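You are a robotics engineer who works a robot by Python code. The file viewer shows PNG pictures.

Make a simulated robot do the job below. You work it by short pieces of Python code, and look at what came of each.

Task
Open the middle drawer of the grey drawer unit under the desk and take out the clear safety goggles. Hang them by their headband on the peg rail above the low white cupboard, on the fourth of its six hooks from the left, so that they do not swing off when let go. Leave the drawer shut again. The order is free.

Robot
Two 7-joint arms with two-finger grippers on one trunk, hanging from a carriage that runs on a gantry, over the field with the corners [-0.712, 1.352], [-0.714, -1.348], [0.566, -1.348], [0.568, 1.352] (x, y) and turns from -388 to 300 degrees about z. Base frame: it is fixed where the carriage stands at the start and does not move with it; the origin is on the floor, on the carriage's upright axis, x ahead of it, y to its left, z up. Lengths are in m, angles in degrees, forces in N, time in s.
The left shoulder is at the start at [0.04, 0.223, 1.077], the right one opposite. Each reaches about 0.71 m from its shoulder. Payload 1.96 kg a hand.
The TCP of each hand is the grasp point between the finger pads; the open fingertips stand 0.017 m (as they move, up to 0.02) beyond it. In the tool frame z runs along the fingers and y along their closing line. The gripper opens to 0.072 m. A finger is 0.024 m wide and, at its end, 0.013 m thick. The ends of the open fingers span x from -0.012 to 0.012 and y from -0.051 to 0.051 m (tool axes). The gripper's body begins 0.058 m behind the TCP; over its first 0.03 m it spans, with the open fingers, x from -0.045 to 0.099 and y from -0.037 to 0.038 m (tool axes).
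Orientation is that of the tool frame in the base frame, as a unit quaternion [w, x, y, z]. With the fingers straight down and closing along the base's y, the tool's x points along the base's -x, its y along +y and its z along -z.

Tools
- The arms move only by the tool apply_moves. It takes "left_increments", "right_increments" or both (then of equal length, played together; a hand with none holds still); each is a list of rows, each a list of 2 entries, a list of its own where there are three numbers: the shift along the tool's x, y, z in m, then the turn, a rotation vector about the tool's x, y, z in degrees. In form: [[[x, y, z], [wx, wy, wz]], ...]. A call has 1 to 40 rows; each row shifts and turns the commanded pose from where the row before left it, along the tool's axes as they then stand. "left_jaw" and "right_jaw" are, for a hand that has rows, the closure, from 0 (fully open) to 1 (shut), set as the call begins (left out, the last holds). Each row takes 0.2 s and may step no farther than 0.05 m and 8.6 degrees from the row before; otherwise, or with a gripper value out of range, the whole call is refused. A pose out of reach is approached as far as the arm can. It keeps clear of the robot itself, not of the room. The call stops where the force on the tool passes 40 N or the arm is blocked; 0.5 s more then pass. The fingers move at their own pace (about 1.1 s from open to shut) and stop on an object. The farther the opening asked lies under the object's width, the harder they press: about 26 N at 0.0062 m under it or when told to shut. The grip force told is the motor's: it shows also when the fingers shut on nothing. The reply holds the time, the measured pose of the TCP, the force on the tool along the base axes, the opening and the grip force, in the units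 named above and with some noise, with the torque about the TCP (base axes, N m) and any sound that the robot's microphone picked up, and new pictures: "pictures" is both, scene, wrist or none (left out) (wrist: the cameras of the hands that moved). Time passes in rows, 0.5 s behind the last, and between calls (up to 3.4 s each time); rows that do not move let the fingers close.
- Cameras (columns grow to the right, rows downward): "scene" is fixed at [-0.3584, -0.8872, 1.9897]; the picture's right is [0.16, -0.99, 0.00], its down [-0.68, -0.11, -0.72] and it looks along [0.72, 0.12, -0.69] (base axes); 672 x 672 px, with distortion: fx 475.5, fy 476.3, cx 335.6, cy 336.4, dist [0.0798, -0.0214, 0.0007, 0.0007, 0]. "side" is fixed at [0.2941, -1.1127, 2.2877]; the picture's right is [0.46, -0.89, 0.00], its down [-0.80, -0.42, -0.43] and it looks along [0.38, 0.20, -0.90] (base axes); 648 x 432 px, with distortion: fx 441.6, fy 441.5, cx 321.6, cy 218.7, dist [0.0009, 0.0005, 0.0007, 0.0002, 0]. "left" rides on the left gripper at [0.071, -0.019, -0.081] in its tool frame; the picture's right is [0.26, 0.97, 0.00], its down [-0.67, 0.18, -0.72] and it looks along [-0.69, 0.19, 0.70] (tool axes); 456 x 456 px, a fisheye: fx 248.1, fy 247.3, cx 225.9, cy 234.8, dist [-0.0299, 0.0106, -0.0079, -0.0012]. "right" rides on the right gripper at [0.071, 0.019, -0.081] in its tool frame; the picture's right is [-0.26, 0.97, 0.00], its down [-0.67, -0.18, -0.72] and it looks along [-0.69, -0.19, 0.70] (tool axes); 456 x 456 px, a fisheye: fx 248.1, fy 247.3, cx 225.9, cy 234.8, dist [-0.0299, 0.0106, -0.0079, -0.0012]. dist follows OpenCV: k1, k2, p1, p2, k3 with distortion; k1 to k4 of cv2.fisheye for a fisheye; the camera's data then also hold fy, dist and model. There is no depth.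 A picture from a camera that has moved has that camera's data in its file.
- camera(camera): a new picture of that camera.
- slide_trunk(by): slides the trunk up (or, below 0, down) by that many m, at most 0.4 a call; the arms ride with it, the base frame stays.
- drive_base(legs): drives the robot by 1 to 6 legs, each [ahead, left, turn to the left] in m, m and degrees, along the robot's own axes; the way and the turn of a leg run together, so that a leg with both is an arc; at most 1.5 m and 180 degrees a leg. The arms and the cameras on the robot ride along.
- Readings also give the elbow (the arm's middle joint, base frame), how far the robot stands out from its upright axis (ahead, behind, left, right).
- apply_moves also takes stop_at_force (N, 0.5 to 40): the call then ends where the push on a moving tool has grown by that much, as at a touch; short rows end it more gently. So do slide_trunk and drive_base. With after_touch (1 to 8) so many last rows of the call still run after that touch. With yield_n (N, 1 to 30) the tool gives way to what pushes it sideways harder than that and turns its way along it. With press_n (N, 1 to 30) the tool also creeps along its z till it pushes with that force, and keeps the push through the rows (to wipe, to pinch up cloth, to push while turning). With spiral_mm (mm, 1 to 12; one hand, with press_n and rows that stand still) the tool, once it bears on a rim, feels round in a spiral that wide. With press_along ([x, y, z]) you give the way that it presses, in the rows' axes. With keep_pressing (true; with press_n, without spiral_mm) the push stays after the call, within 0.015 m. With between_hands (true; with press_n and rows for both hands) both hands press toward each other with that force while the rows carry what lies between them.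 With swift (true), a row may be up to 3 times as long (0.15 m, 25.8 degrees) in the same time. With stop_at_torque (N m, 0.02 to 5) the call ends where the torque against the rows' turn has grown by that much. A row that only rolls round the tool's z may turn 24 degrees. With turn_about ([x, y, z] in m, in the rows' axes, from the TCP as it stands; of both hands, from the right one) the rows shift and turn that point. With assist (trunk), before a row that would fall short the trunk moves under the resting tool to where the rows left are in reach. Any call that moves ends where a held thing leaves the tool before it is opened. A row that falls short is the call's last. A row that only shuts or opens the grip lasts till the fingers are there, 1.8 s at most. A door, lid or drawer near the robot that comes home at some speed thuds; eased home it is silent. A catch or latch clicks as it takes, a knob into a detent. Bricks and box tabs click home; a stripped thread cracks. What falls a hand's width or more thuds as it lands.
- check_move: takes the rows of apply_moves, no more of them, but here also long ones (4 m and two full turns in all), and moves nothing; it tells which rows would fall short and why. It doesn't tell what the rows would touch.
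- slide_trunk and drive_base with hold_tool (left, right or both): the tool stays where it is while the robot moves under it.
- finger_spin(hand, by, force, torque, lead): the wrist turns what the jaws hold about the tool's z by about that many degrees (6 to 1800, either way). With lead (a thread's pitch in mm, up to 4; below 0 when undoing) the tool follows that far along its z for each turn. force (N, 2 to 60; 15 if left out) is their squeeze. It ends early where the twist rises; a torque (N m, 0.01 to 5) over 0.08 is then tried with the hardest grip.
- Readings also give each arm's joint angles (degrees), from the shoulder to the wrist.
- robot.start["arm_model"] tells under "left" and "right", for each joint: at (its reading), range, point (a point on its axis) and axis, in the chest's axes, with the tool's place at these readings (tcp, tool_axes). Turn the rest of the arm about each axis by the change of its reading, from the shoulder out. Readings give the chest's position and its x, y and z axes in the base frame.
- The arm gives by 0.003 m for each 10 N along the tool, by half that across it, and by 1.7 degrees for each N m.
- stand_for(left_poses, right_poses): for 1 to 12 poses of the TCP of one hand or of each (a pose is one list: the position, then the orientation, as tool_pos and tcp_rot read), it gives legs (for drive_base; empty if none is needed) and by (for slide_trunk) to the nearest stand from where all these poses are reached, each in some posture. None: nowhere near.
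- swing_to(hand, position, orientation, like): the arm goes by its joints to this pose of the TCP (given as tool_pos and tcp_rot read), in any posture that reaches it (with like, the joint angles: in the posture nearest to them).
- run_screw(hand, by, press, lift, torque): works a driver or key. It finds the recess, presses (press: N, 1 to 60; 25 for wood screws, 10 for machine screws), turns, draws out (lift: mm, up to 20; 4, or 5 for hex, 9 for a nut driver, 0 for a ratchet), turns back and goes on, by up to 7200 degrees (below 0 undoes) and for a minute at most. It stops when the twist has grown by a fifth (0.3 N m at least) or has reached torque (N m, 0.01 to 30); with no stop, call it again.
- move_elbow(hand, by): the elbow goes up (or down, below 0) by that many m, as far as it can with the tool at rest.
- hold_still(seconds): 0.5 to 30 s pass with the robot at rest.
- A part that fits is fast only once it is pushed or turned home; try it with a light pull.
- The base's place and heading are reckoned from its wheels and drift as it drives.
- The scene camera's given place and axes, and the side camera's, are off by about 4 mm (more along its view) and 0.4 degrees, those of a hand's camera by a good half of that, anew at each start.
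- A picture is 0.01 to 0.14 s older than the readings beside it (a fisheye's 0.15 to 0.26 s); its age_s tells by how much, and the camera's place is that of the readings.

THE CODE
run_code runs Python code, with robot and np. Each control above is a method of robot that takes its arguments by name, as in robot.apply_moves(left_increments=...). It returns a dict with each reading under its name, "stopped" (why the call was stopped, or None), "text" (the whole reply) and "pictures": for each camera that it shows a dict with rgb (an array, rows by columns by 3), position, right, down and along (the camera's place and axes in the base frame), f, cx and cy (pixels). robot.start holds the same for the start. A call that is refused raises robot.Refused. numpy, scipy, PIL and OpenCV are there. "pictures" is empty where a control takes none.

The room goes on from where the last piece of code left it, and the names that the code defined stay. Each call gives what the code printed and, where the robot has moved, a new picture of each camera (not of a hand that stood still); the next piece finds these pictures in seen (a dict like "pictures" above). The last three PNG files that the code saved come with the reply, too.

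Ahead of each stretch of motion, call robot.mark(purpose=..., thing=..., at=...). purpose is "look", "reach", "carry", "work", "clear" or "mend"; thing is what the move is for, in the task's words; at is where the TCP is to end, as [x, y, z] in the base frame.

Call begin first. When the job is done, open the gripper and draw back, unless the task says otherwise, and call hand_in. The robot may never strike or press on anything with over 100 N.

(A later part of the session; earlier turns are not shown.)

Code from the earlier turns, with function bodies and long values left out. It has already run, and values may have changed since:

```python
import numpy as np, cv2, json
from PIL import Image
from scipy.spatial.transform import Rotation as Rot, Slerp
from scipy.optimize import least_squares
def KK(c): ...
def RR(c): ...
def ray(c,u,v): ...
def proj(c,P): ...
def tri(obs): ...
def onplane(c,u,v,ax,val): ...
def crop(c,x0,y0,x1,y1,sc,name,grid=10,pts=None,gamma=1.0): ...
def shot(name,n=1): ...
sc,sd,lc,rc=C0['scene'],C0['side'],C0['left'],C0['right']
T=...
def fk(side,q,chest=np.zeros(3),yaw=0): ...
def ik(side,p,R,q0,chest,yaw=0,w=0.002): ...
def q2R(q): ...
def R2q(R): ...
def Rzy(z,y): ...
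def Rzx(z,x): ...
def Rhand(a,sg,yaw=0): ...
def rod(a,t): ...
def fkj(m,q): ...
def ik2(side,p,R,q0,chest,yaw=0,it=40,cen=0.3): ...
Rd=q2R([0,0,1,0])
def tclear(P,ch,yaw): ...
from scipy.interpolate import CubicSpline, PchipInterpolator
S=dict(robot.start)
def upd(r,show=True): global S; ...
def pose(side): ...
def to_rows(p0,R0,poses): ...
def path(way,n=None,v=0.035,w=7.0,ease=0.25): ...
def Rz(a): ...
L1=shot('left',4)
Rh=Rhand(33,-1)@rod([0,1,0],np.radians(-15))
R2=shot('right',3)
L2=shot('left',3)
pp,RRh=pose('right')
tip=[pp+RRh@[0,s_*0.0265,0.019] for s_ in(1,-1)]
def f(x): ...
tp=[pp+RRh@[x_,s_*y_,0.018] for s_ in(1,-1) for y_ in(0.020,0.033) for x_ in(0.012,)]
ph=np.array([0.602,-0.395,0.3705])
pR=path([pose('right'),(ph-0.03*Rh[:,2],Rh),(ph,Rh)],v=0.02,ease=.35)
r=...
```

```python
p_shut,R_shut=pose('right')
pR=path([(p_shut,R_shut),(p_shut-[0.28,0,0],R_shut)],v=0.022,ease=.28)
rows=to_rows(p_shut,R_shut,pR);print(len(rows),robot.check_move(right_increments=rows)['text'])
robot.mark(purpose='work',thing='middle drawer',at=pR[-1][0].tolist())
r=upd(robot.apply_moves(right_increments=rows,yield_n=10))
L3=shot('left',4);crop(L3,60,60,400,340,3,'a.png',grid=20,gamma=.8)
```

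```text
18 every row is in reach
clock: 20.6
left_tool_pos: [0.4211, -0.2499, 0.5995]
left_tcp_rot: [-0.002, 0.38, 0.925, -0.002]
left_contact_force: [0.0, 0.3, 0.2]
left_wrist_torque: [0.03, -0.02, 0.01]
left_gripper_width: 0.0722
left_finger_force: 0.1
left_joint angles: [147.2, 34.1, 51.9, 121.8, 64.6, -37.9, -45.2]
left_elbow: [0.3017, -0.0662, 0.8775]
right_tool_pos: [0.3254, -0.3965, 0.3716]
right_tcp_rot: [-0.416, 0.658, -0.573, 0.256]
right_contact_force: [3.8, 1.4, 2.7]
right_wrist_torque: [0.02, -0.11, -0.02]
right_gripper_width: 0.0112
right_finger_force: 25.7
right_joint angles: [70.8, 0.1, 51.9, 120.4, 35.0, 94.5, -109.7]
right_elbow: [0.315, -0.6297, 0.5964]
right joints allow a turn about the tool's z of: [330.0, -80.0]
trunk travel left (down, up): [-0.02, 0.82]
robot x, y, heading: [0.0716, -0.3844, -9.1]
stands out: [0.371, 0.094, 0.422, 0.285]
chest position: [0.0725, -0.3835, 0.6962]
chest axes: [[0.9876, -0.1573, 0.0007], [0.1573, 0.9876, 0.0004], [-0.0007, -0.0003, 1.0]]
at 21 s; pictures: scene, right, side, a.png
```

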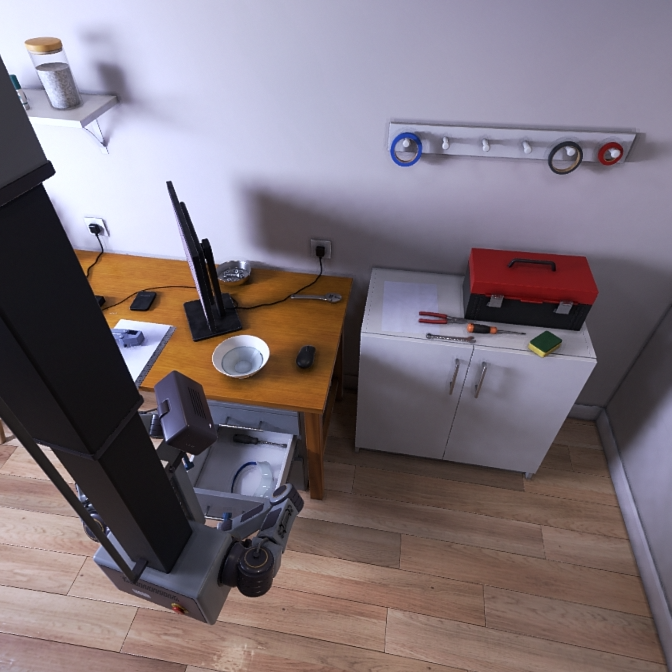

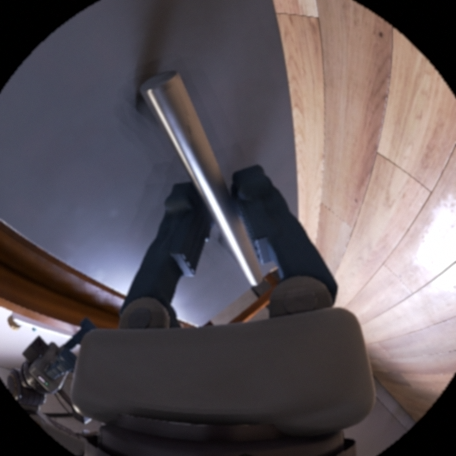

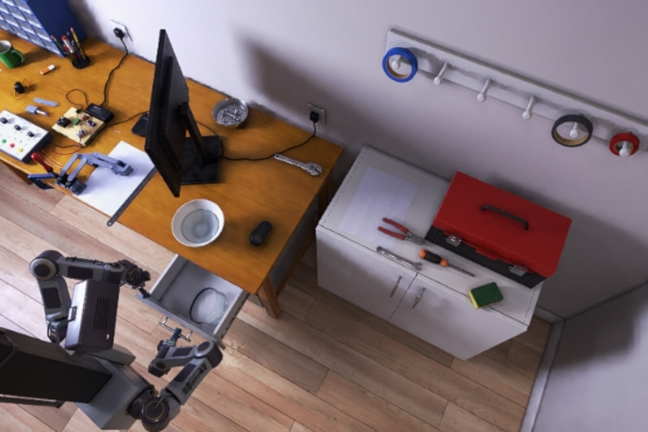

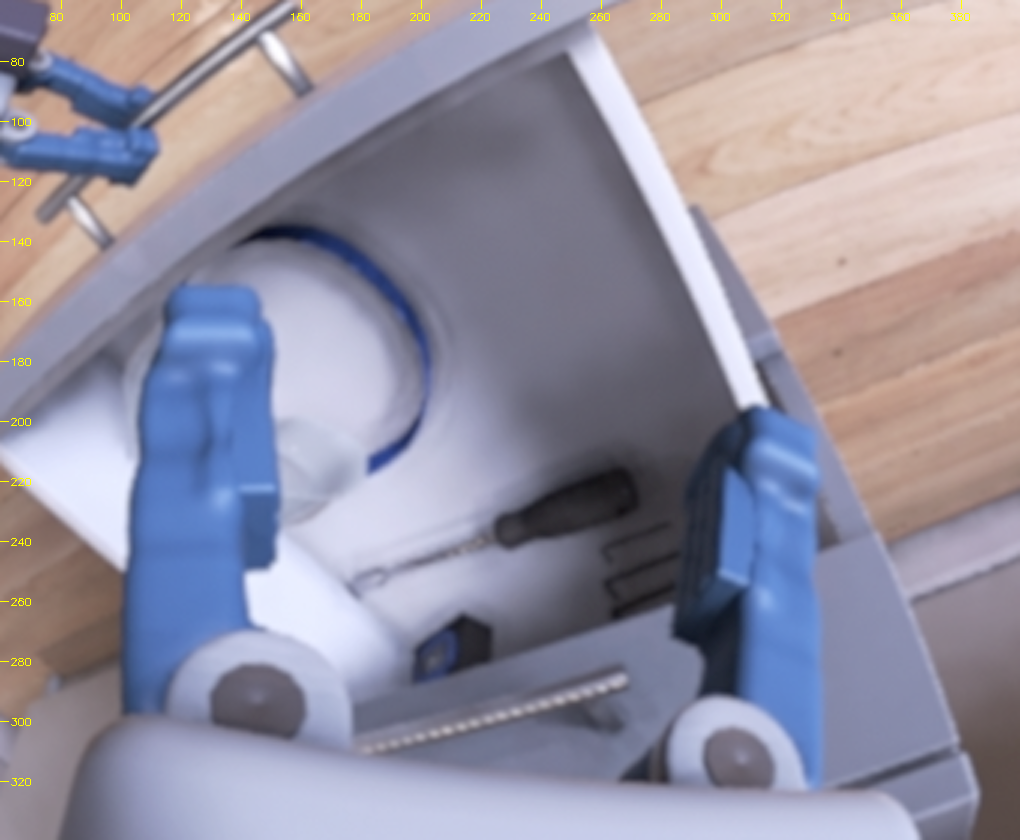

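```python
S3=shot('scene',8);D3=shot('side',8);L3=shot('left',8)
crop(S3,210,425,305,520,10,'a.png',gamma=1.0)
crop(D3,170,265,255,345,12,'b.png',gamma=1.0)
crop(L3,90,120,220,250,8,'c.png',gamma=1.3)
```

```text
at 21 s; pictures: a.png, b.png, c.png
```

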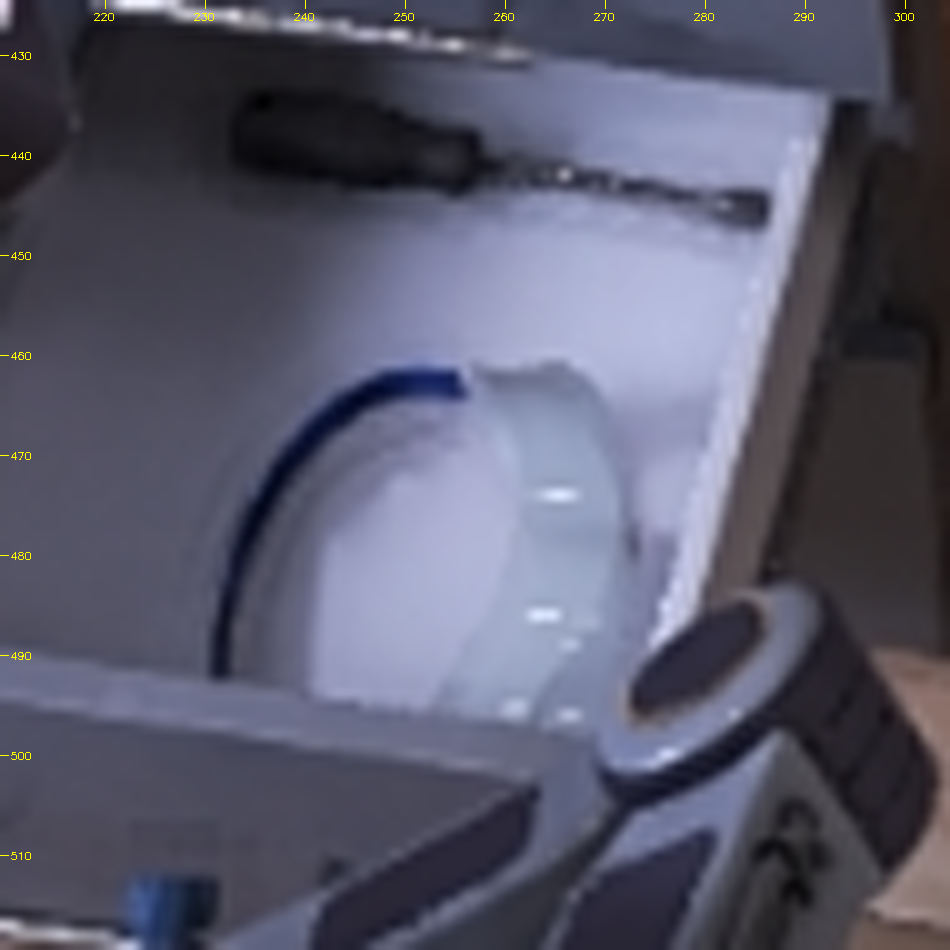

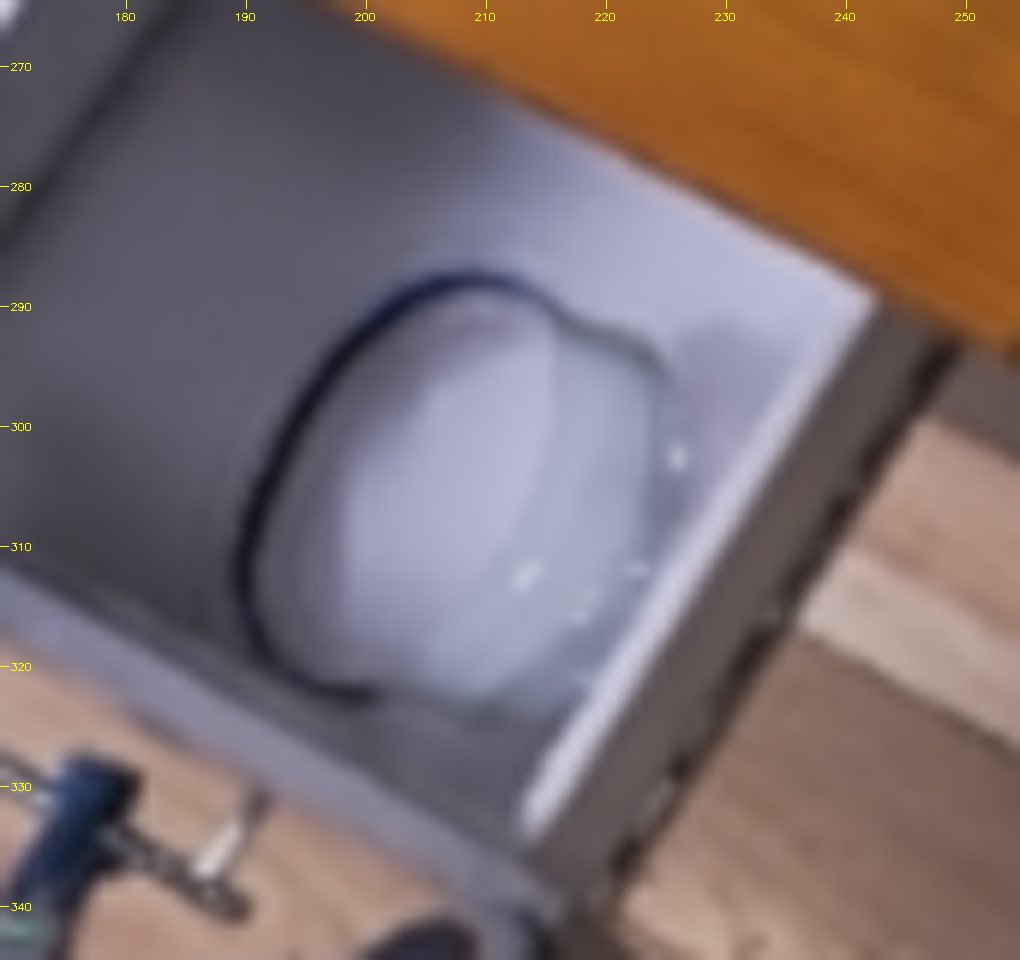

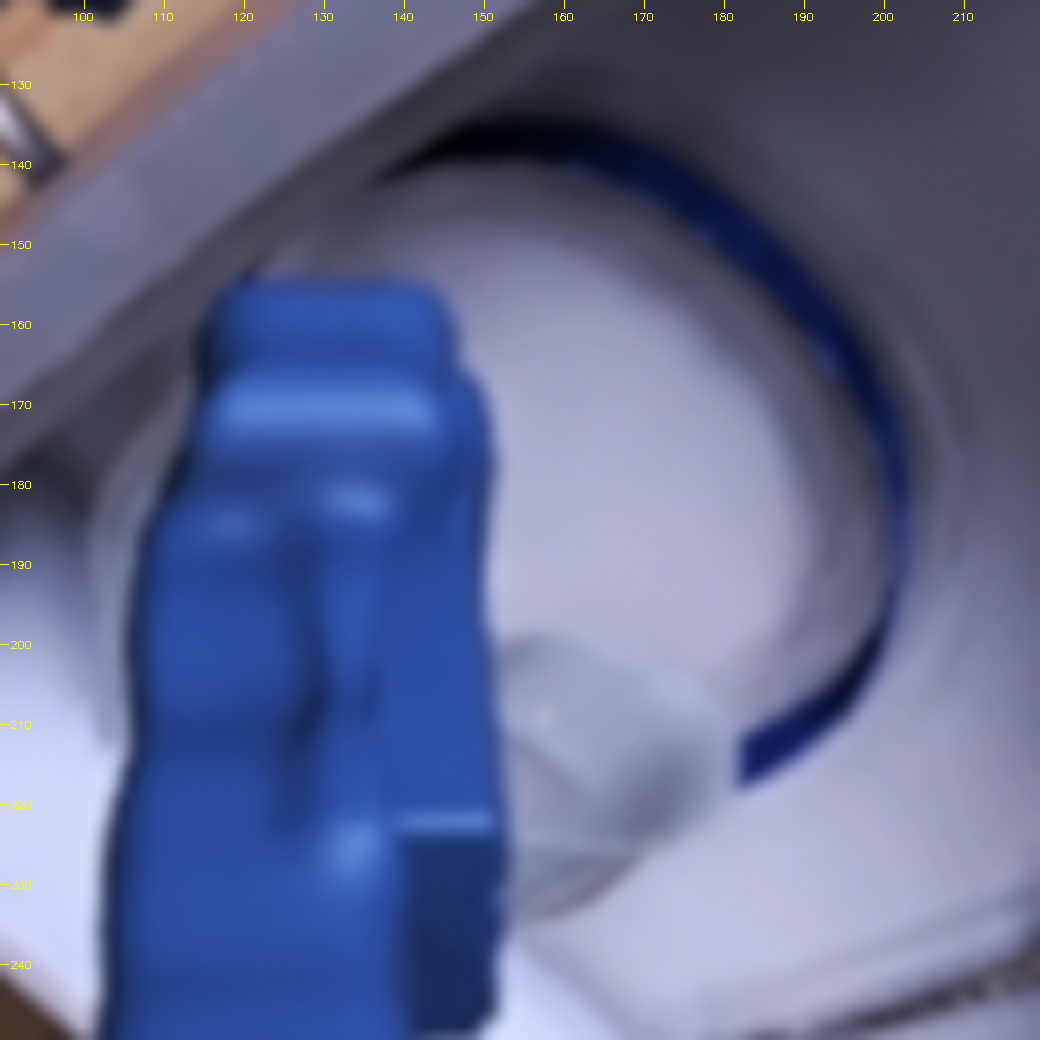

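```python
def adj(c,d):
    """camera with a small shift d[:3] and turn d[3:] (base axes)"""
    c=dict(c);Q=Rot.from_rotvec(d[3:6]).as_matrix()
    c['position']=np.array(c['position'])+d[:3]
    for k in('right','down','along'): c[k]=Q@np.array(c[k])
    return c
CAM={'sc':sc,'sd':sd,'rc':rc,'lc':lc,'L1':L1,'L2':L2,'R2':R2,'L3':L3}
nm={id(v):k for k,v in CAM.items()}
OBS={k:[(nm[id(c)],u,v) for c,u,v in o] for k,o in T.items()}
OBS['midR']+=[('R2',184.5,60.5),('L1',207.5,204.3)]
OBS['midL']+=[('R2',244.5,221),('L1',290.5,211.5),('L2',258.5,208.7)]
OBS['midRpost']+=[('R2',167,78),('L1',215.5,218.5),('L2',196.5,249.5)]
OBS['midLpost']+=[('R2',217,187),('L1',275.5,223.5),('L2',256.5,226.5)]
OBS['botR']+=[('L1',212,155.7)];OBS['botL']+=[('L1',275,162.7)];OBS['botRpost']+=[('L1',218,168)];OBS['botLpost']+=[('L1',264.5,173)]
OBS['bandend']=[('sc',256.3,463),('L3',182,215),('sd',216,290.5)]
OBS['openR']=[('sd',190,340.3),('L3',72.5,132.5)]
OBS['openRpost']=[('sd',191.3,330.7),('L3',96,140.5),('sc',243.3,511.3)]
OBS['sdtip']=[('sc',286,445.3),('L3',178,254.5)]
OBS['sdbutt']=[('sc',233,437),('L3',271.5,222)]
keys=list(OBS);cn=list(CAM)
X0=np.array([tri([(CAM[c],u,v) for c,u,v in OBS[k]])[0] for k in keys])
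def unpack(x): return {c:adj(CAM[c],x[6*i:6*i+6]) for i,c in enumerate(cn)},x[6*len(cn):].reshape(-1,3)
def fb(x):
    cs,X=unpack(x);r=[]
    for i,c in enumerate(cn):
        sp,sr=((.005,.007) if c in('sc','sd') else (.005,.006) if c in('rc','lc') else (.002,.005))
        r+=list(x[6*i:6*i+3]/sp)+list(x[6*i+3:6*i+6]/sr)
    for k,P in zip(keys,X):
        for c,u,v in OBS[k]: r+=list((proj(cs[c],P)-[u,v])/(0.5 if c in('sc','sd') else 0.8))
    return np.array(r)
rb=least_squares(fb,np.r_[np.zeros(6*len(cn)),X0.ravel()],loss='soft_l1',x_scale=0.005,max_nfev=30)
cs,X=unpack(rb.x)
for i,c in enumerate(cn): print(c,rb.x[6*i:6*i+3],np.degrees(rb.x[6*i+3:6*i+6]))
for k,P in zip(keys,X): print(k,P,np.concatenate([proj(cs[c],P)-[u,v] for c,u,v in OBS[k]]).round(1))
```

```text
sc [-0.0039 -0.0011  0.0006] [-0.0693  0.6076 -0.2309]
sd [ 0.0006 -0.0004 -0.0018] [ 0.0238  0.1274 -0.028 ]
rc [ 0.0022  0.0009 -0.0041] [-0.0813 -0.0092  0.1667]
lc [-0.0001 -0.0023 -0.0008] [-0.0038 -0.1079 -0.0996]
L1 [-0.0001  0.0011  0.0007] [0.13   0.021  0.0654]
L2 [ 0.     -0.0011  0.0009] [-0.247  -0.1102 -0.0838]
R2 [ 0.      0.0004 -0.0009] [-0.0787  0.1214  0.0733]
L3 [0.0001 0.0001 0.0001] [-0.0224 -0.0639  0.0464]
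midR [ 0.6047 -0.4621  0.3686] [ 0.1  0.2  0.4 -0.5  1.1 -0.1 -0.4 -0.1  0.1 -0.5]
midL [ 0.6038 -0.2946  0.3712] [ 0.3  0.4  0.2  0.  -0.3  0.   0.1  0.3  0.  -0.5]
midRpost [ 0.6425 -0.4434  0.3691] [ 0.  -0.3 -0.8 -0.2 -0.4  0.2  0.5  0.1  0.1  0.5 -0.1  0.4]
midLpost [ 0.6423 -0.3162  0.3696] [-0.1  0.  -0.5  0.2  0.6 -0.1  0.3  0.5 -0.2  0.5]
topRpost [ 0.6447 -0.4433  0.5148] [-0. -0. -0. -0.]
topLpost [ 0.6443 -0.3164  0.5154] [-0.1 -0.3 -0.1 -0.4]
botR [ 0.6047 -0.462   0.1627] [-0.1 -0.  -0.7  0.2  0.3  0.2  0.2 -0.2]
botL [ 0.6032 -0.2946  0.1666] [-0.  -0.3 -0.1 -0.2  0.  -0.  -0.  -0.2]
botRpost [ 0.642  -0.444   0.1621] [-0.1 -0.1  0.  -0.1  0.   0.1 -0.2 -0.1]
botLpost [ 0.642  -0.3164  0.1623] [-0.2  0.1  0.   0.4  0.1  0.  -0.4 -0.3]
mid_top_R [ 0.6428 -0.5858  0.4592] [0.1 0.3 0.2 0.3]
mid_bot_R [ 0.6484 -0.5854  0.2745] [ 0.2  0.2  1.2  0.1 -0.6 -0.1]
deskcorner [ 0.566  -0.6986  0.7424] [ 0.4  0.1 -0.3 -0.3]
peg2 [ 1.203  -0.9925  1.355 ] [-0.1 -0.1  0.1  0.1]
peg3 [ 1.203  -1.1182  1.3535] [-0.2 -0.1  0.1  0.1]
peg4 [ 1.2026 -1.2425  1.354 ] [ 0.  0. -0. -0.]
peg5 [ 1.2014 -1.3672  1.3546] [ 0.  0. -0. -0.]
peg6 [ 1.2029 -1.4934  1.3538] [ 0.3  0.1 -0.2 -0.2]
peg1 [ 1.2043 -0.8671  1.3557] [-0.2 -0.1  0.1  0.1]
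peg4base [ 1.2749 -1.2438  1.3471] [-0.1 -0.1  0.1  0.1]
peg3base [ 1.2765 -1.1183  1.3472] [-0.2 -0.1  0.1  0.1]
railTL [ 1.2844 -0.81    1.3856] [ 0.3  0.2 -0.2 -0.2]
bandend [ 0.5697 -0.4278  0.3434] [-0.1 -0.  -0.2 -0.1  0.1 -0.1]
openR [ 0.3317 -0.4601  0.3711] [-0.   0.1  0.1  0.1]
openRpost [ 0.3676 -0.4413  0.3652] [ 0.2  0.3 -0.  -0.1 -0.2 -0.2]
sdtip [ 0.6744 -0.5196  0.3247] [0.  0.3 0.2 0.4]
sdbutt [ 0.6793 -0.2964  0.3283] [-0. -0. -0. -0.]
at 21 s; pictures: none, as the robot has not moved
```

```python
dsc=rb.x[0:6];dsd=rb.x[6:12]
def ortho(c,O,U,V,w,h,res=0.0005,gamma=1.0):
    """picture of the plane O+u*U+v*V, u to the right, v down"""
    uu,vv=np.meshgrid(np.arange(int(w/res))*res,np.arange(int(h/res))*res)
    P=np.array(O)+uu.reshape(-1,1)*np.array(U)+vv.reshape(-1,1)*np.array(V)
    m=proj(c,P).astype(np.float32).reshape(*uu.shape,2)
    a=cv2.remap(c['rgb'],m[...,0],m[...,1],cv2.INTER_CUBIC)
    return (255*(a/255.)**gamma).astype(np.uint8)
def top(c,z,x1=0.64,y1=-0.30,w=0.28,h=0.28,res=0.0006,gamma=1.0):
    a=ortho(c,[x1,y1,z],[0,-1,0],[-1,0,0],w,h,res,gamma).copy()
    for k in np.arange(0.02,w,0.02):
        X_=int(k/res);cv2.line(a,(X_,0),(X_,6),(255,255,0),1)
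        if round(k/.02)%2==0: cv2.putText(a,'%.2f'%(y1-k),(X_-18,18),0,.35,(255,255,0),1)
    for k in np.arange(0.02,h,0.02):
        Y_=int(k/res);cv2.line(a,(0,Y_),(6,Y_),(255,255,0),1);cv2.putText(a,'%.2f'%(x1-k),(8,Y_+4),0,.35,(255,255,0),1)
    return a
S3a,D3a=adj(S3,dsc),adj(D3,dsd)
Image.fromarray(np.hstack([top(c,0.343) for c in(S3a,D3a,L3)])).save('a.png')
bs=[(256,463),(250,462.6),(245,464.5),(240,469),(236,475),(233,482),(231.6,490)]
bd=[(215,290),(209,287.7),(204,289.5),(199,293.5),(194.5,300),(191.3,307),(189.8,313),(191.3,318.5),(195.5,321.5),(200.5,322.3)]
bl=[(182,215),(193,209),(199.5,198),(202,184),(198,168),(188,154),(176,143),(163,138),(151,137.3),(142,139.3)]
for z in (0.335,0.343,0.35):
    print(z)
    for c,b in((S3a,bs),(D3a,bd),(L3,bl)): print(np.array([onplane(c,u,v,2,z)[:2] for u,v in b]).round(3).tolist())
print('front top inner',[onplane(L3,u,v,2,0.459) for u,v in[(248,77),(150,130),(62,198)]])
print('right wall top',tri([(S3a,283,462),(D3a,231,305)]),[onplane(D3a,u,v,2,0.43) for u,v in[(241,290),(214,333)]],[onplane(S3a,u,v,2,0.43) for u,v in[(291,435),(276,487)]])
```

```text
0.335
[[0.574, -0.425], [0.572, -0.401], [0.562, -0.384], [0.54, -0.371], [0.513, -0.364], [0.484, -0.361], [0.452, -0.366]]
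[[0.57, -0.42], [0.566, -0.389], [0.549, -0.374], [0.523, -0.364], [0.489, -0.364], [0.456, -0.369], [0.43, -0.379], [0.413, -0.399], [0.411, -0.423], [0.418, -0.444]]
[[0.575, -0.433], [0.573, -0.407], [0.558, -0.383], [0.535, -0.363], [0.506, -0.351], [0.476, -0.351], [0.451, -0.356], [0.433, -0.367], [0.421, -0.382], [0.415, -0.397]]
0.343
[[0.57, -0.427], [0.568, -0.403], [0.557, -0.387], [0.536, -0.373], [0.509, -0.366], [0.48, -0.364], [0.449, -0.369]]
[[0.569, -0.422], [0.565, -0.392], [0.548, -0.377], [0.522, -0.367], [0.488, -0.367], [0.455, -0.372], [0.43, -0.382], [0.413, -0.402], [0.41, -0.425], [0.418, -0.447]]
[[0.569, -0.428], [0.568, -0.402], [0.553, -0.379], [0.531, -0.359], [0.502, -0.348], [0.474, -0.348], [0.448, -0.352], [0.431, -0.364], [0.419, -0.378], [0.414, -0.392]]
0.35
[[0.566, -0.429], [0.564, -0.405], [0.553, -0.389], [0.532, -0.376], [0.506, -0.368], [0.476, -0.366], [0.445, -0.371]]
[[0.568, -0.425], [0.564, -0.395], [0.547, -0.38], [0.521, -0.37], [0.487, -0.369], [0.455, -0.375], [0.429, -0.384], [0.412, -0.404], [0.41, -0.428], [0.417, -0.449]]
[[0.565, -0.423], [0.564, -0.398], [0.549, -0.375], [0.528, -0.356], [0.499, -0.345], [0.471, -0.345], [0.446, -0.349], [0.429, -0.361], [0.418, -0.375], [0.413, -0.389]]
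front top inner [array([ 0.3933, -0.214 ,  0.459 ]), array([ 0.3908, -0.3174,  0.459 ]), array([ 0.3868, -0.4771,  0.459 ])]
right wall top (array([ 0.5322, -0.552 ,  0.4416]), array([ 0.3122,  0.1552, -0.3004, -0.2694])) [array([ 0.6087, -0.553 ,  0.43  ]), array([ 0.4014, -0.5513,  0.43  ])] [array([ 0.6579, -0.551 ,  0.43  ]), array([ 0.4397, -0.5472,  0.43  ])]
at 21 s; pictures: a.png
```

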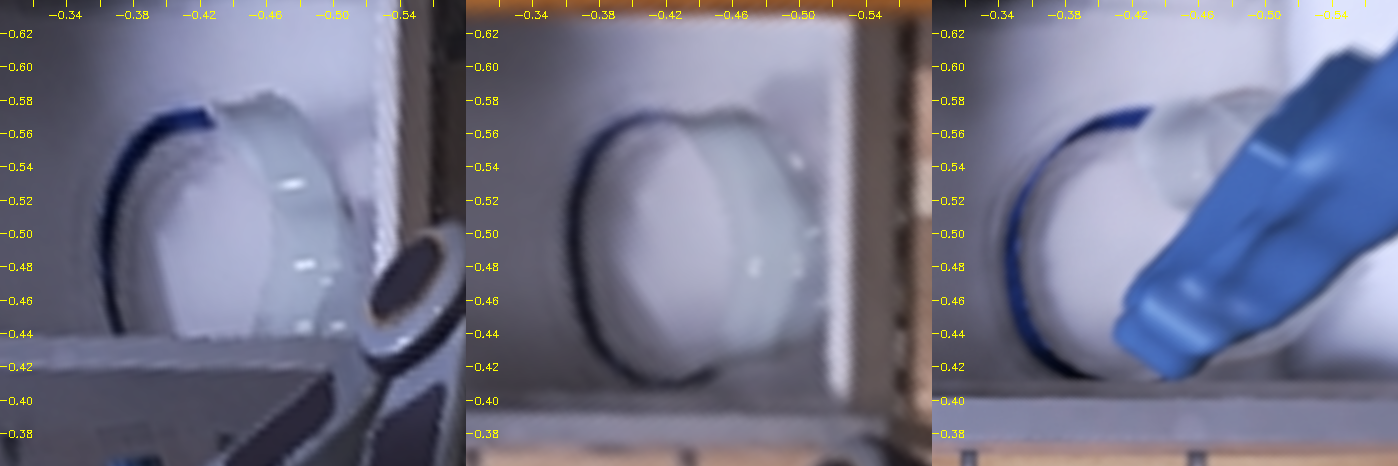

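```python
def Rgog(yaw=-7,tilt=18):
    """tool axes for a square grasp: y toward the band, z along the goggles' down"""
    return Rz(yaw)@rod([1,0,0],np.radians(-tilt))@Rd
Rg0=Rgog();print(Rg0)
pg=np.array([0.4877,-0.4924,0.377])
for lean in (0,8,12):
  for tilt in (18,):
    Rg=Rgog(-7,tilt)@rod([0,1,0],np.radians(lean))
    pre=pg-0.11*Rg0[:,2]
    pL=path([pose('left'),(pre,Rg)],n=6)+[(pg,Rg)]
    q,e,mar,P=ik2('left',pg,Rg,S['left_joint angles'],np.array(S['chest position']),-9.1,cen=.1)
    print(lean,Rg[:,2],q.round(0),round(e,4),P[3:].round(3).tolist(),'cam',pg+Rg@[.103,-.02,-.088],pg+Rg@[.09,-.0,-.062])
    print(robot.check_move(left_increments=to_rows(*pose('left'),pL))['text'])
```

```text
[[-0.9925  0.1159 -0.0377]
 [ 0.1219  0.944  -0.3067]
 [ 0.     -0.309  -0.9511]]
0 [-0.0377 -0.3067 -0.9511] [ 94.  -4.  56.  66.  40. -20.  -8.] 0.0 [[0.396, -0.253, 0.697], [0.473, -0.42, 0.605], [0.494, -0.439, 0.542], [0.492, -0.456, 0.489]] cam [ 0.3865 -0.4717  0.4669] [ 0.4007 -0.4624  0.436 ]
every row is in reach
8 [-0.1754 -0.2868 -0.9418] [ 93.  -9.  51.  56.  40. -35. -10.] 0.0 [[0.389, -0.27, 0.691], [0.489, -0.427, 0.601], [0.518, -0.443, 0.54], [0.508, -0.459, 0.488]] cam [ 0.4001 -0.4692  0.4797] [ 0.4106 -0.4599  0.4473]
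every row is in reach
12 [-0.2432 -0.2747 -0.9303] [ 92. -12.  47.  49.  38. -44. -10.] 0.0 [[0.384, -0.282, 0.685], [0.495, -0.43, 0.596], [0.53, -0.445, 0.538], [0.516, -0.46, 0.487]] cam [ 0.4076 -0.4683  0.4854] [ 0.4161 -0.4589  0.4525]
every row is in reach
at 21 s; pictures: scene, side
```

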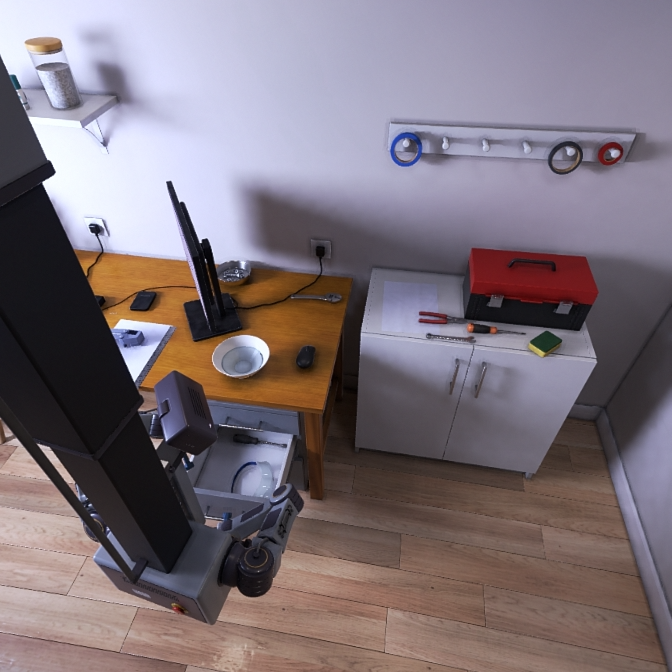

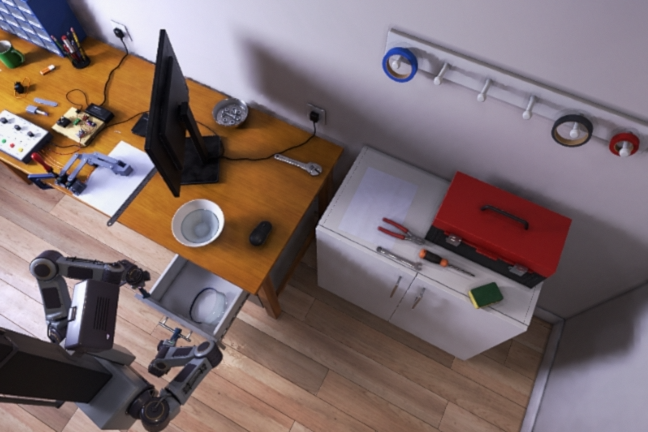

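```python
Rpre=Rg0@rod([0,1,0],np.radians(2));pre=np.array([0.475,-0.463,0.465])
pL=path([pose('left'),(np.array([0.455,-0.385,0.535]),Slerp([0,1],Rot.from_matrix([pose('left')[1],Rpre]))(0.65).as_matrix()),(pre,Rpre)],v=0.035)
q=S['left_joint angles']
for p_,R_ in pL:
    q,e,mar,P=ik2('left',p_,R_,q,np.array(S['chest position']),-9.1,it=10,cen=.05)
    assert P[3:,0].max()<0.50
print(P[3:])
robot.mark(purpose='reach',thing='clear safety goggles',at=pg.tolist())
r=upd(robot.apply_moves(left_increments=to_rows(*pose('left'),pL)))
L4=shot('left',8);crop(L4,90,40,350,320,4,'a.png',grid=20,gamma=1.2)
```

```text
[[ 0.3964 -0.2094  0.767 ]
 [ 0.4628 -0.3886  0.6904]
 [ 0.4875 -0.4107  0.6294]
 [ 0.4835 -0.4274  0.5772]]
clock: 24.1
left_tool_pos: [0.4736, -0.4639, 0.4635]
left_tcp_rot: [-0.024, 0.067, 0.985, -0.156]
left_contact_force: [0.0, 1.1, 0.6]
left_wrist_torque: [0.0, 0.0, 0.0]
left_gripper_width: 0.0722
left_finger_force: 0.0
left_joint angles: [108.5, 5.4, 59.4, 84.5, 43.6, -24.4, -2.1]
left_elbow: [0.3942, -0.2073, 0.7667]
right_tool_pos: [0.3249, -0.3965, 0.3716]
right_tcp_rot: [-0.416, 0.657, -0.574, 0.256]
right_contact_force: [2.8, 1.2, 3.0]
right_wrist_torque: [-0.02, -0.07, -0.02]
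right_gripper_width: 0.0112
right_finger_force: 25.8
right_joint angles: [70.7, 0.2, 51.9, 120.5, 35.0, 94.5, -109.7]
right_elbow: [0.3146, -0.6247, 0.5937]
left joints allow a turn about the tool's z of: [210.0, -190.0]
trunk travel left (down, up): [-0.02, 0.82]
robot x, y, heading: [0.0716, -0.3844, -9.1]
stands out: [0.457, 0.094, 0.291, 0.285]
chest position: [0.0725, -0.3836, 0.6961]
chest axes: [[0.9876, -0.1573, 0.0007], [0.1573, 0.9876, 0.0003], [-0.0007, -0.0002, 1.0]]
at 24 s; pictures: scene, left, side, a.png
```

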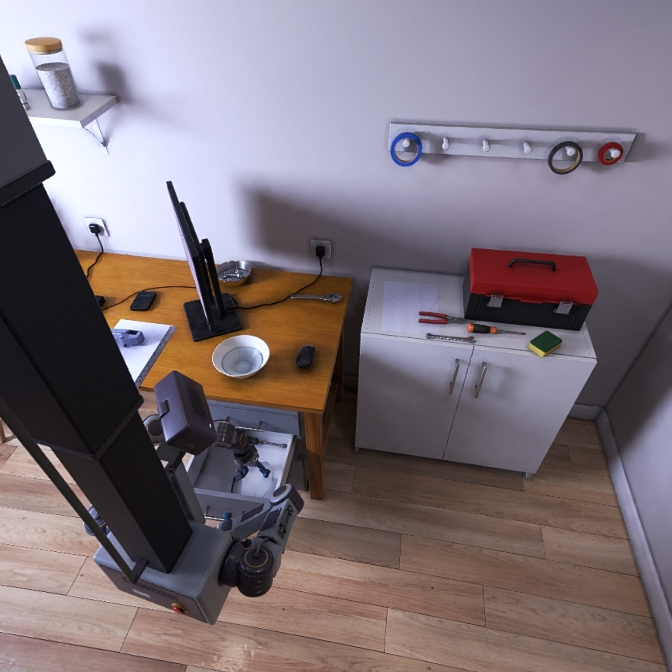

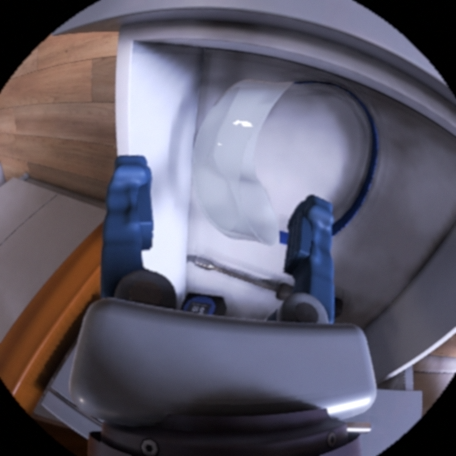

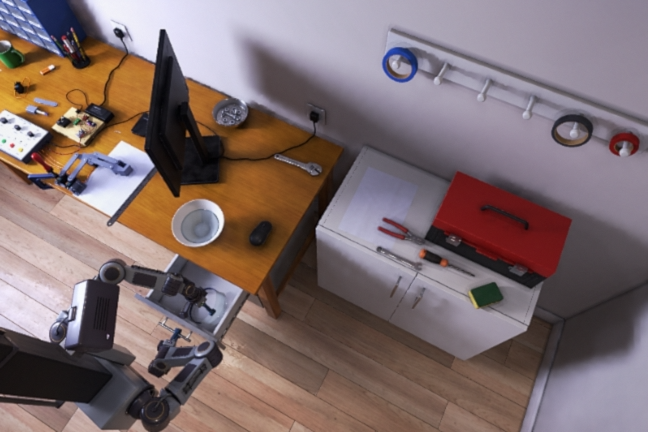

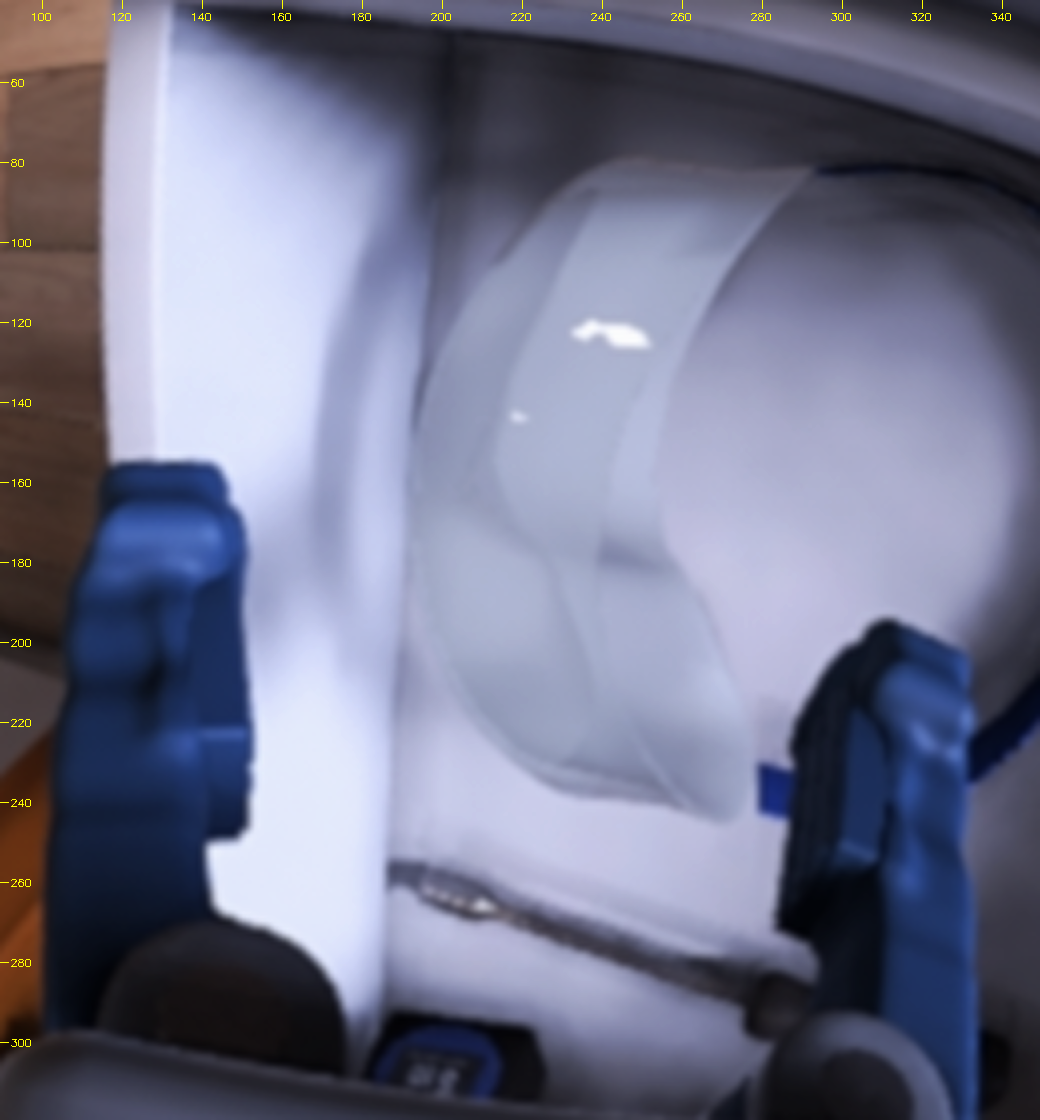

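```python
L4=shot('left',16)
def enh(im,lo,hi):
    g=im.astype(float); return np.clip((g-lo)/(hi-lo)*255,0,255).astype(np.uint8)
crop(enh(L4['rgb'],120,205),175,65,305,260,6,'a.png',grid=10)
print('band ends',tri([(L4,279,236.5),(L3,182,215),(S3a,256.3,463)]),tri([(L4,293,82.5),(D3a,200.8,322.3)]))
bl4=[(293,82.5),(320,81.7),(345,88),(365,106),(374,135),(373,165),(362,197),(345,219),(335,228)]
Bz=[]
for u,v in bl4:
    o,d=ray(L4,u,v);best=None
    curve=CubicSpline(np.arange(len(bd)),np.array(bd))(np.linspace(0,len(bd)-1,400))
    for z in np.arange(0.30,0.37,0.0005):
        P=onplane(L4,u,v,2,z);e=np.linalg.norm(curve-proj(D3a,P),axis=1).min()
        if best is None or e<best[0]: best=(e,P)
    print(u,v,best)
print('wall inner top',[onplane(L4,u,v,2,0.44) for u,v in[(131,50),(128.5,150)]],'outer',[onplane(L4,u,v,2,0.44) for u,v in[(117,50),(116.5,150)]])
print('floor edge',[onplane(L4,u,v,2,0.313) for u,v in[(201,60),(194,140),(187,250)]])
print('sd tip',tri([(L4,188,257.5),(L3,178,254.5)]))
crop(L4,280,60,400,260,5,'b.png',gamma=.7,pts=bl4)
```

```text
band ends (array([ 0.5684, -0.427 ,  0.3432]), array([-0.2673,  0.2847, -0.029 , -0.4765, -0.3278,  0.2756])) (array([ 0.4153, -0.4529,  0.3569]), array([-0.0291,  0.0988, -0.2724,  0.4521]))
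293 82.5 (np.float64(0.026563501862569807), array([ 0.4146, -0.4524,  0.369 ]))
320 81.7 (np.float64(0.14446682396288424), array([ 0.4083, -0.4348,  0.3695]))
345 88 (np.float64(0.620363800703705), array([ 0.4067, -0.4171,  0.369 ]))
365 106 (np.float64(0.06773091016568479), array([ 0.417 , -0.3821,  0.3   ]))
374 135 (np.float64(0.01018479908918301), array([ 0.4366, -0.3752,  0.335 ]))
373 165 (np.float64(0.12173098646634677), array([ 0.4726, -0.3522,  0.3   ]))
362 197 (np.float64(0.17048325640932327), array([ 0.4991, -0.3606,  0.331 ]))
345 219 (np.float64(0.006418273798201102), array([ 0.5398, -0.3598,  0.3125]))
335 228 (np.float64(0.016846047791931246), array([ 0.5507, -0.3683,  0.32  ]))
wall inner top [array([ 0.4031, -0.5299,  0.44  ]), array([ 0.4617, -0.5307,  0.44  ])] outer [array([ 0.4024, -0.5394,  0.44  ]), array([ 0.4632, -0.5401,  0.44  ])]
floor edge [array([ 0.4111, -0.5435,  0.313 ]), array([ 0.4991, -0.5413,  0.313 ]), array([ 0.6662, -0.5408,  0.313 ])]
sd tip (array([ 0.6982, -0.5442,  0.2978]), array([ 0.3225, -0.4113, -0.0155,  0.7979]))
at 24 s; pictures: a.png, b.png
```

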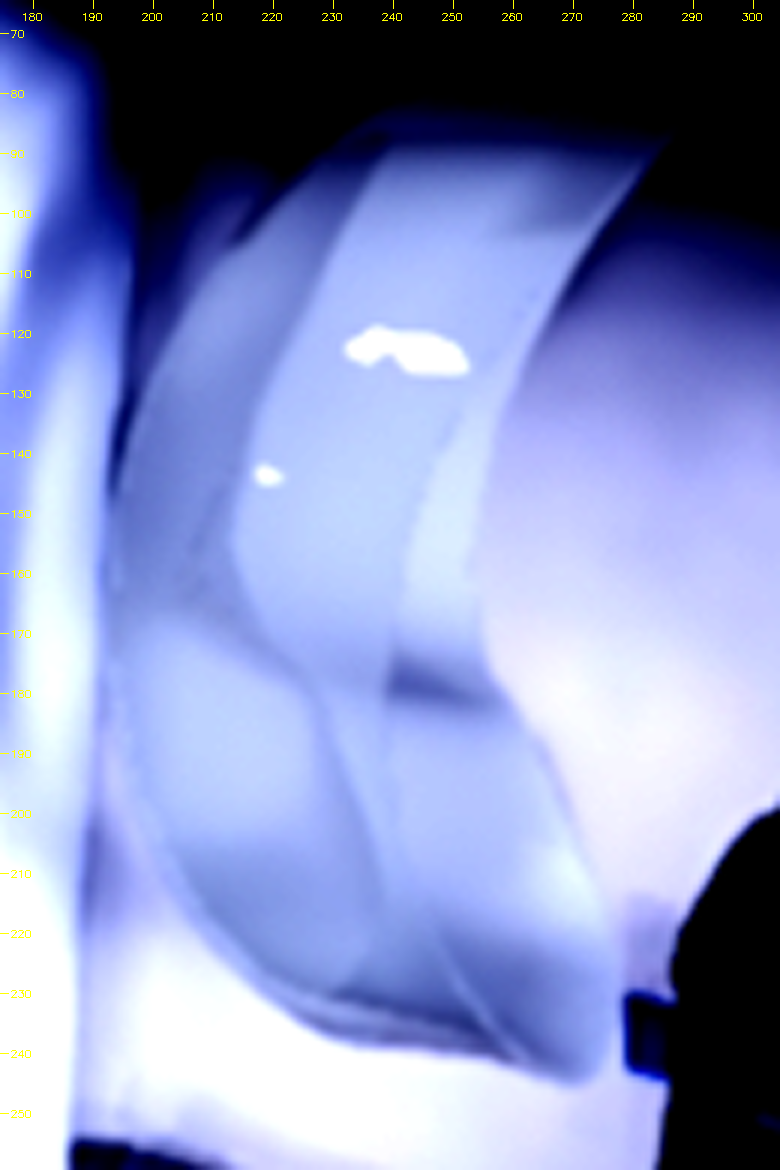

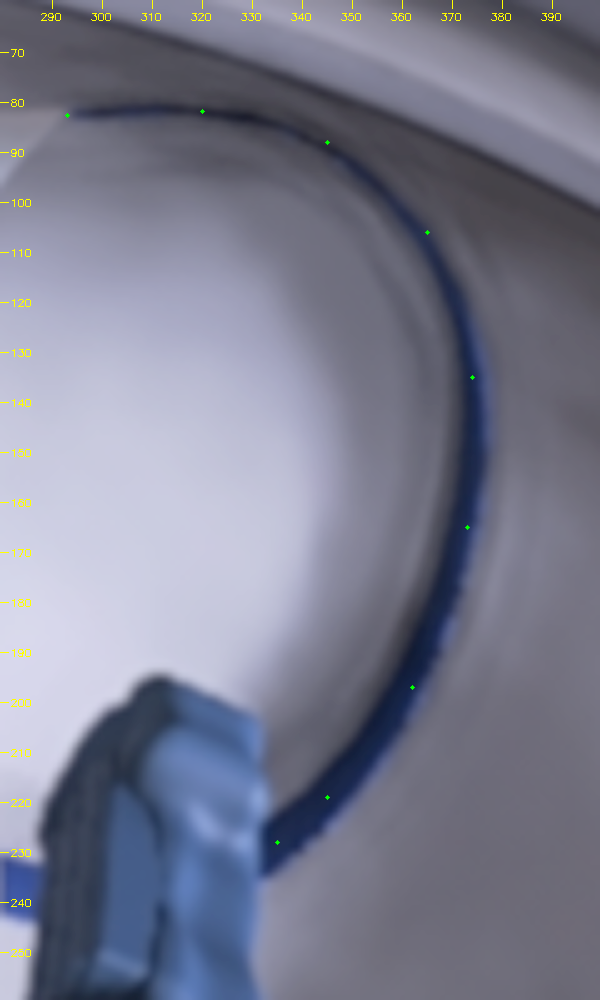

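```python
def gpose(x): return np.array(x[:3]),Rz(x[3])@rod([1,0,0],np.radians(-x[4]))@rod([0,1,0],np.radians(x[5]))
tb=np.linspace(0,np.pi,240);xs=np.linspace(-0.07,0.07,200)
def gcurves(x):
    o,R=gpose(x);a,b,n,h,f0,fk_,r0,rk,hk=x[6:15]
    band=np.c_[a*np.sign(np.cos(tb))*np.abs(np.cos(tb))**(2/n),b*np.abs(np.sin(tb))**(2/n),0*tb]
    zt=h-hk*(xs/0.07)**4
    fr=np.c_[xs,-f0+fk_*(xs/0.07)**2,zt];re=np.c_[xs,-r0+rk*(xs/0.07)**2,zt]
    return {k:v@R.T+o for k,v in dict(band=band,front=fr,rear=re).items()}
bl4=[(320,81.7),(345,88),(365,108),(374.5,135),(373,165),(362,199),(345,221),(335,229)]
CT=[(S3a,'band',bs,.4),(D3a,'band',bd,.4),(L3,'band',bl,1),(L4,'band',bl4,1.2),
(L4,'front',[(220,99),(200,126),(195,145),(193.5,165),(194,180),(197,195),(204,210),(214,224)],1.2),
(L4,'rear',[(254,128),(246,145),(241,165),(239,185),(240,200),(246,216)],1.5),
(S3a,'rear',[(261,469),(261.5,476),(260,483),(257,490)],.6),(S3a,'front',[(270.5,468),(271.5,476),(270,484),(267,491)],.6),
(D3a,'rear',[(216,296),(215,303),(212.5,310),(208,317)],.6),(D3a,'front',[(223.5,298),(223.5,305),(221,312),(216,318)],.6)]
def pdist(C,pts):
    out=[]
    for p in np.array(pts,float):
        i=np.clip(np.argmin(np.linalg.norm(C-p,axis=1)),1,len(C)-2);t=C[i+1]-C[i-1];t/=np.linalg.norm(t);d=p-C[i];out.append(t[0]*d[1]-t[1]*d[0])
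    return np.array(out)
def fg(x):
    cv_=gcurves(x);r=[pdist(proj(c,cv_[k]),p)/s_ for c,k,p,s_ in CT]
    r+=[proj(L4,cv_['band'][0])-[279,236.5],proj(L3,cv_['band'][0])-[182,215],[(x[14]-0.008)/0.004,x[5]/2]]
    return np.concatenate(r)
x0=np.array([0.492,-0.437,0.344,-7,18,0,0.078,0.08,2.3,0.03,0.065,0.025,0.03,0.025,0.008])
rg=least_squares(fg,x0,x_scale=np.r_[[.003]*3,2,2,2,.003,.003,.2,[.003]*6],diff_step=None,loss='soft_l1')
xg=rg.x;print(xg,np.sqrt(np.mean(rg.fun**2)))
print('sd',np.sqrt(np.diag(np.linalg.inv(rg.jac.T@rg.jac))))
cv_=gcurves(xg);print('front mid',cv_['front'][100],'rear mid',cv_['rear'][100],'band rear',cv_['band'][120])
allp=np.r_[cv_['band'][::8],cv_['front'][::10],cv_['rear'][::10]]
crop(L4,170,60,390,260,4,'a.png',pts=proj(L4,allp));crop(L3,90,120,220,250,6,'b.png',pts=proj(L3,allp));crop(S3a,215,445,295,510,10,'c.png',pts=proj(S3a,allp))
```

```text
[ 0.4897 -0.4335  0.3383  4.3065 11.8792 -2.9112  0.0808  0.0771  2.5882
  0.0274  0.0863  0.0288  0.0488  0.0284  0.009 ] 1.176388626553049
sd [0.0008 0.0029 0.0028 2.1144 2.2398 1.6084 0.0009 0.0032 0.126  0.0053
 0.0032 0.0019 0.0033 0.0041 0.0037]
front mid [ 0.4946 -0.5122  0.3829] rear mid [ 0.4918 -0.4756  0.3751] band rear [ 0.4824 -0.3584  0.3223]
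at 24 s; pictures: a.png, b.png, c.png
```

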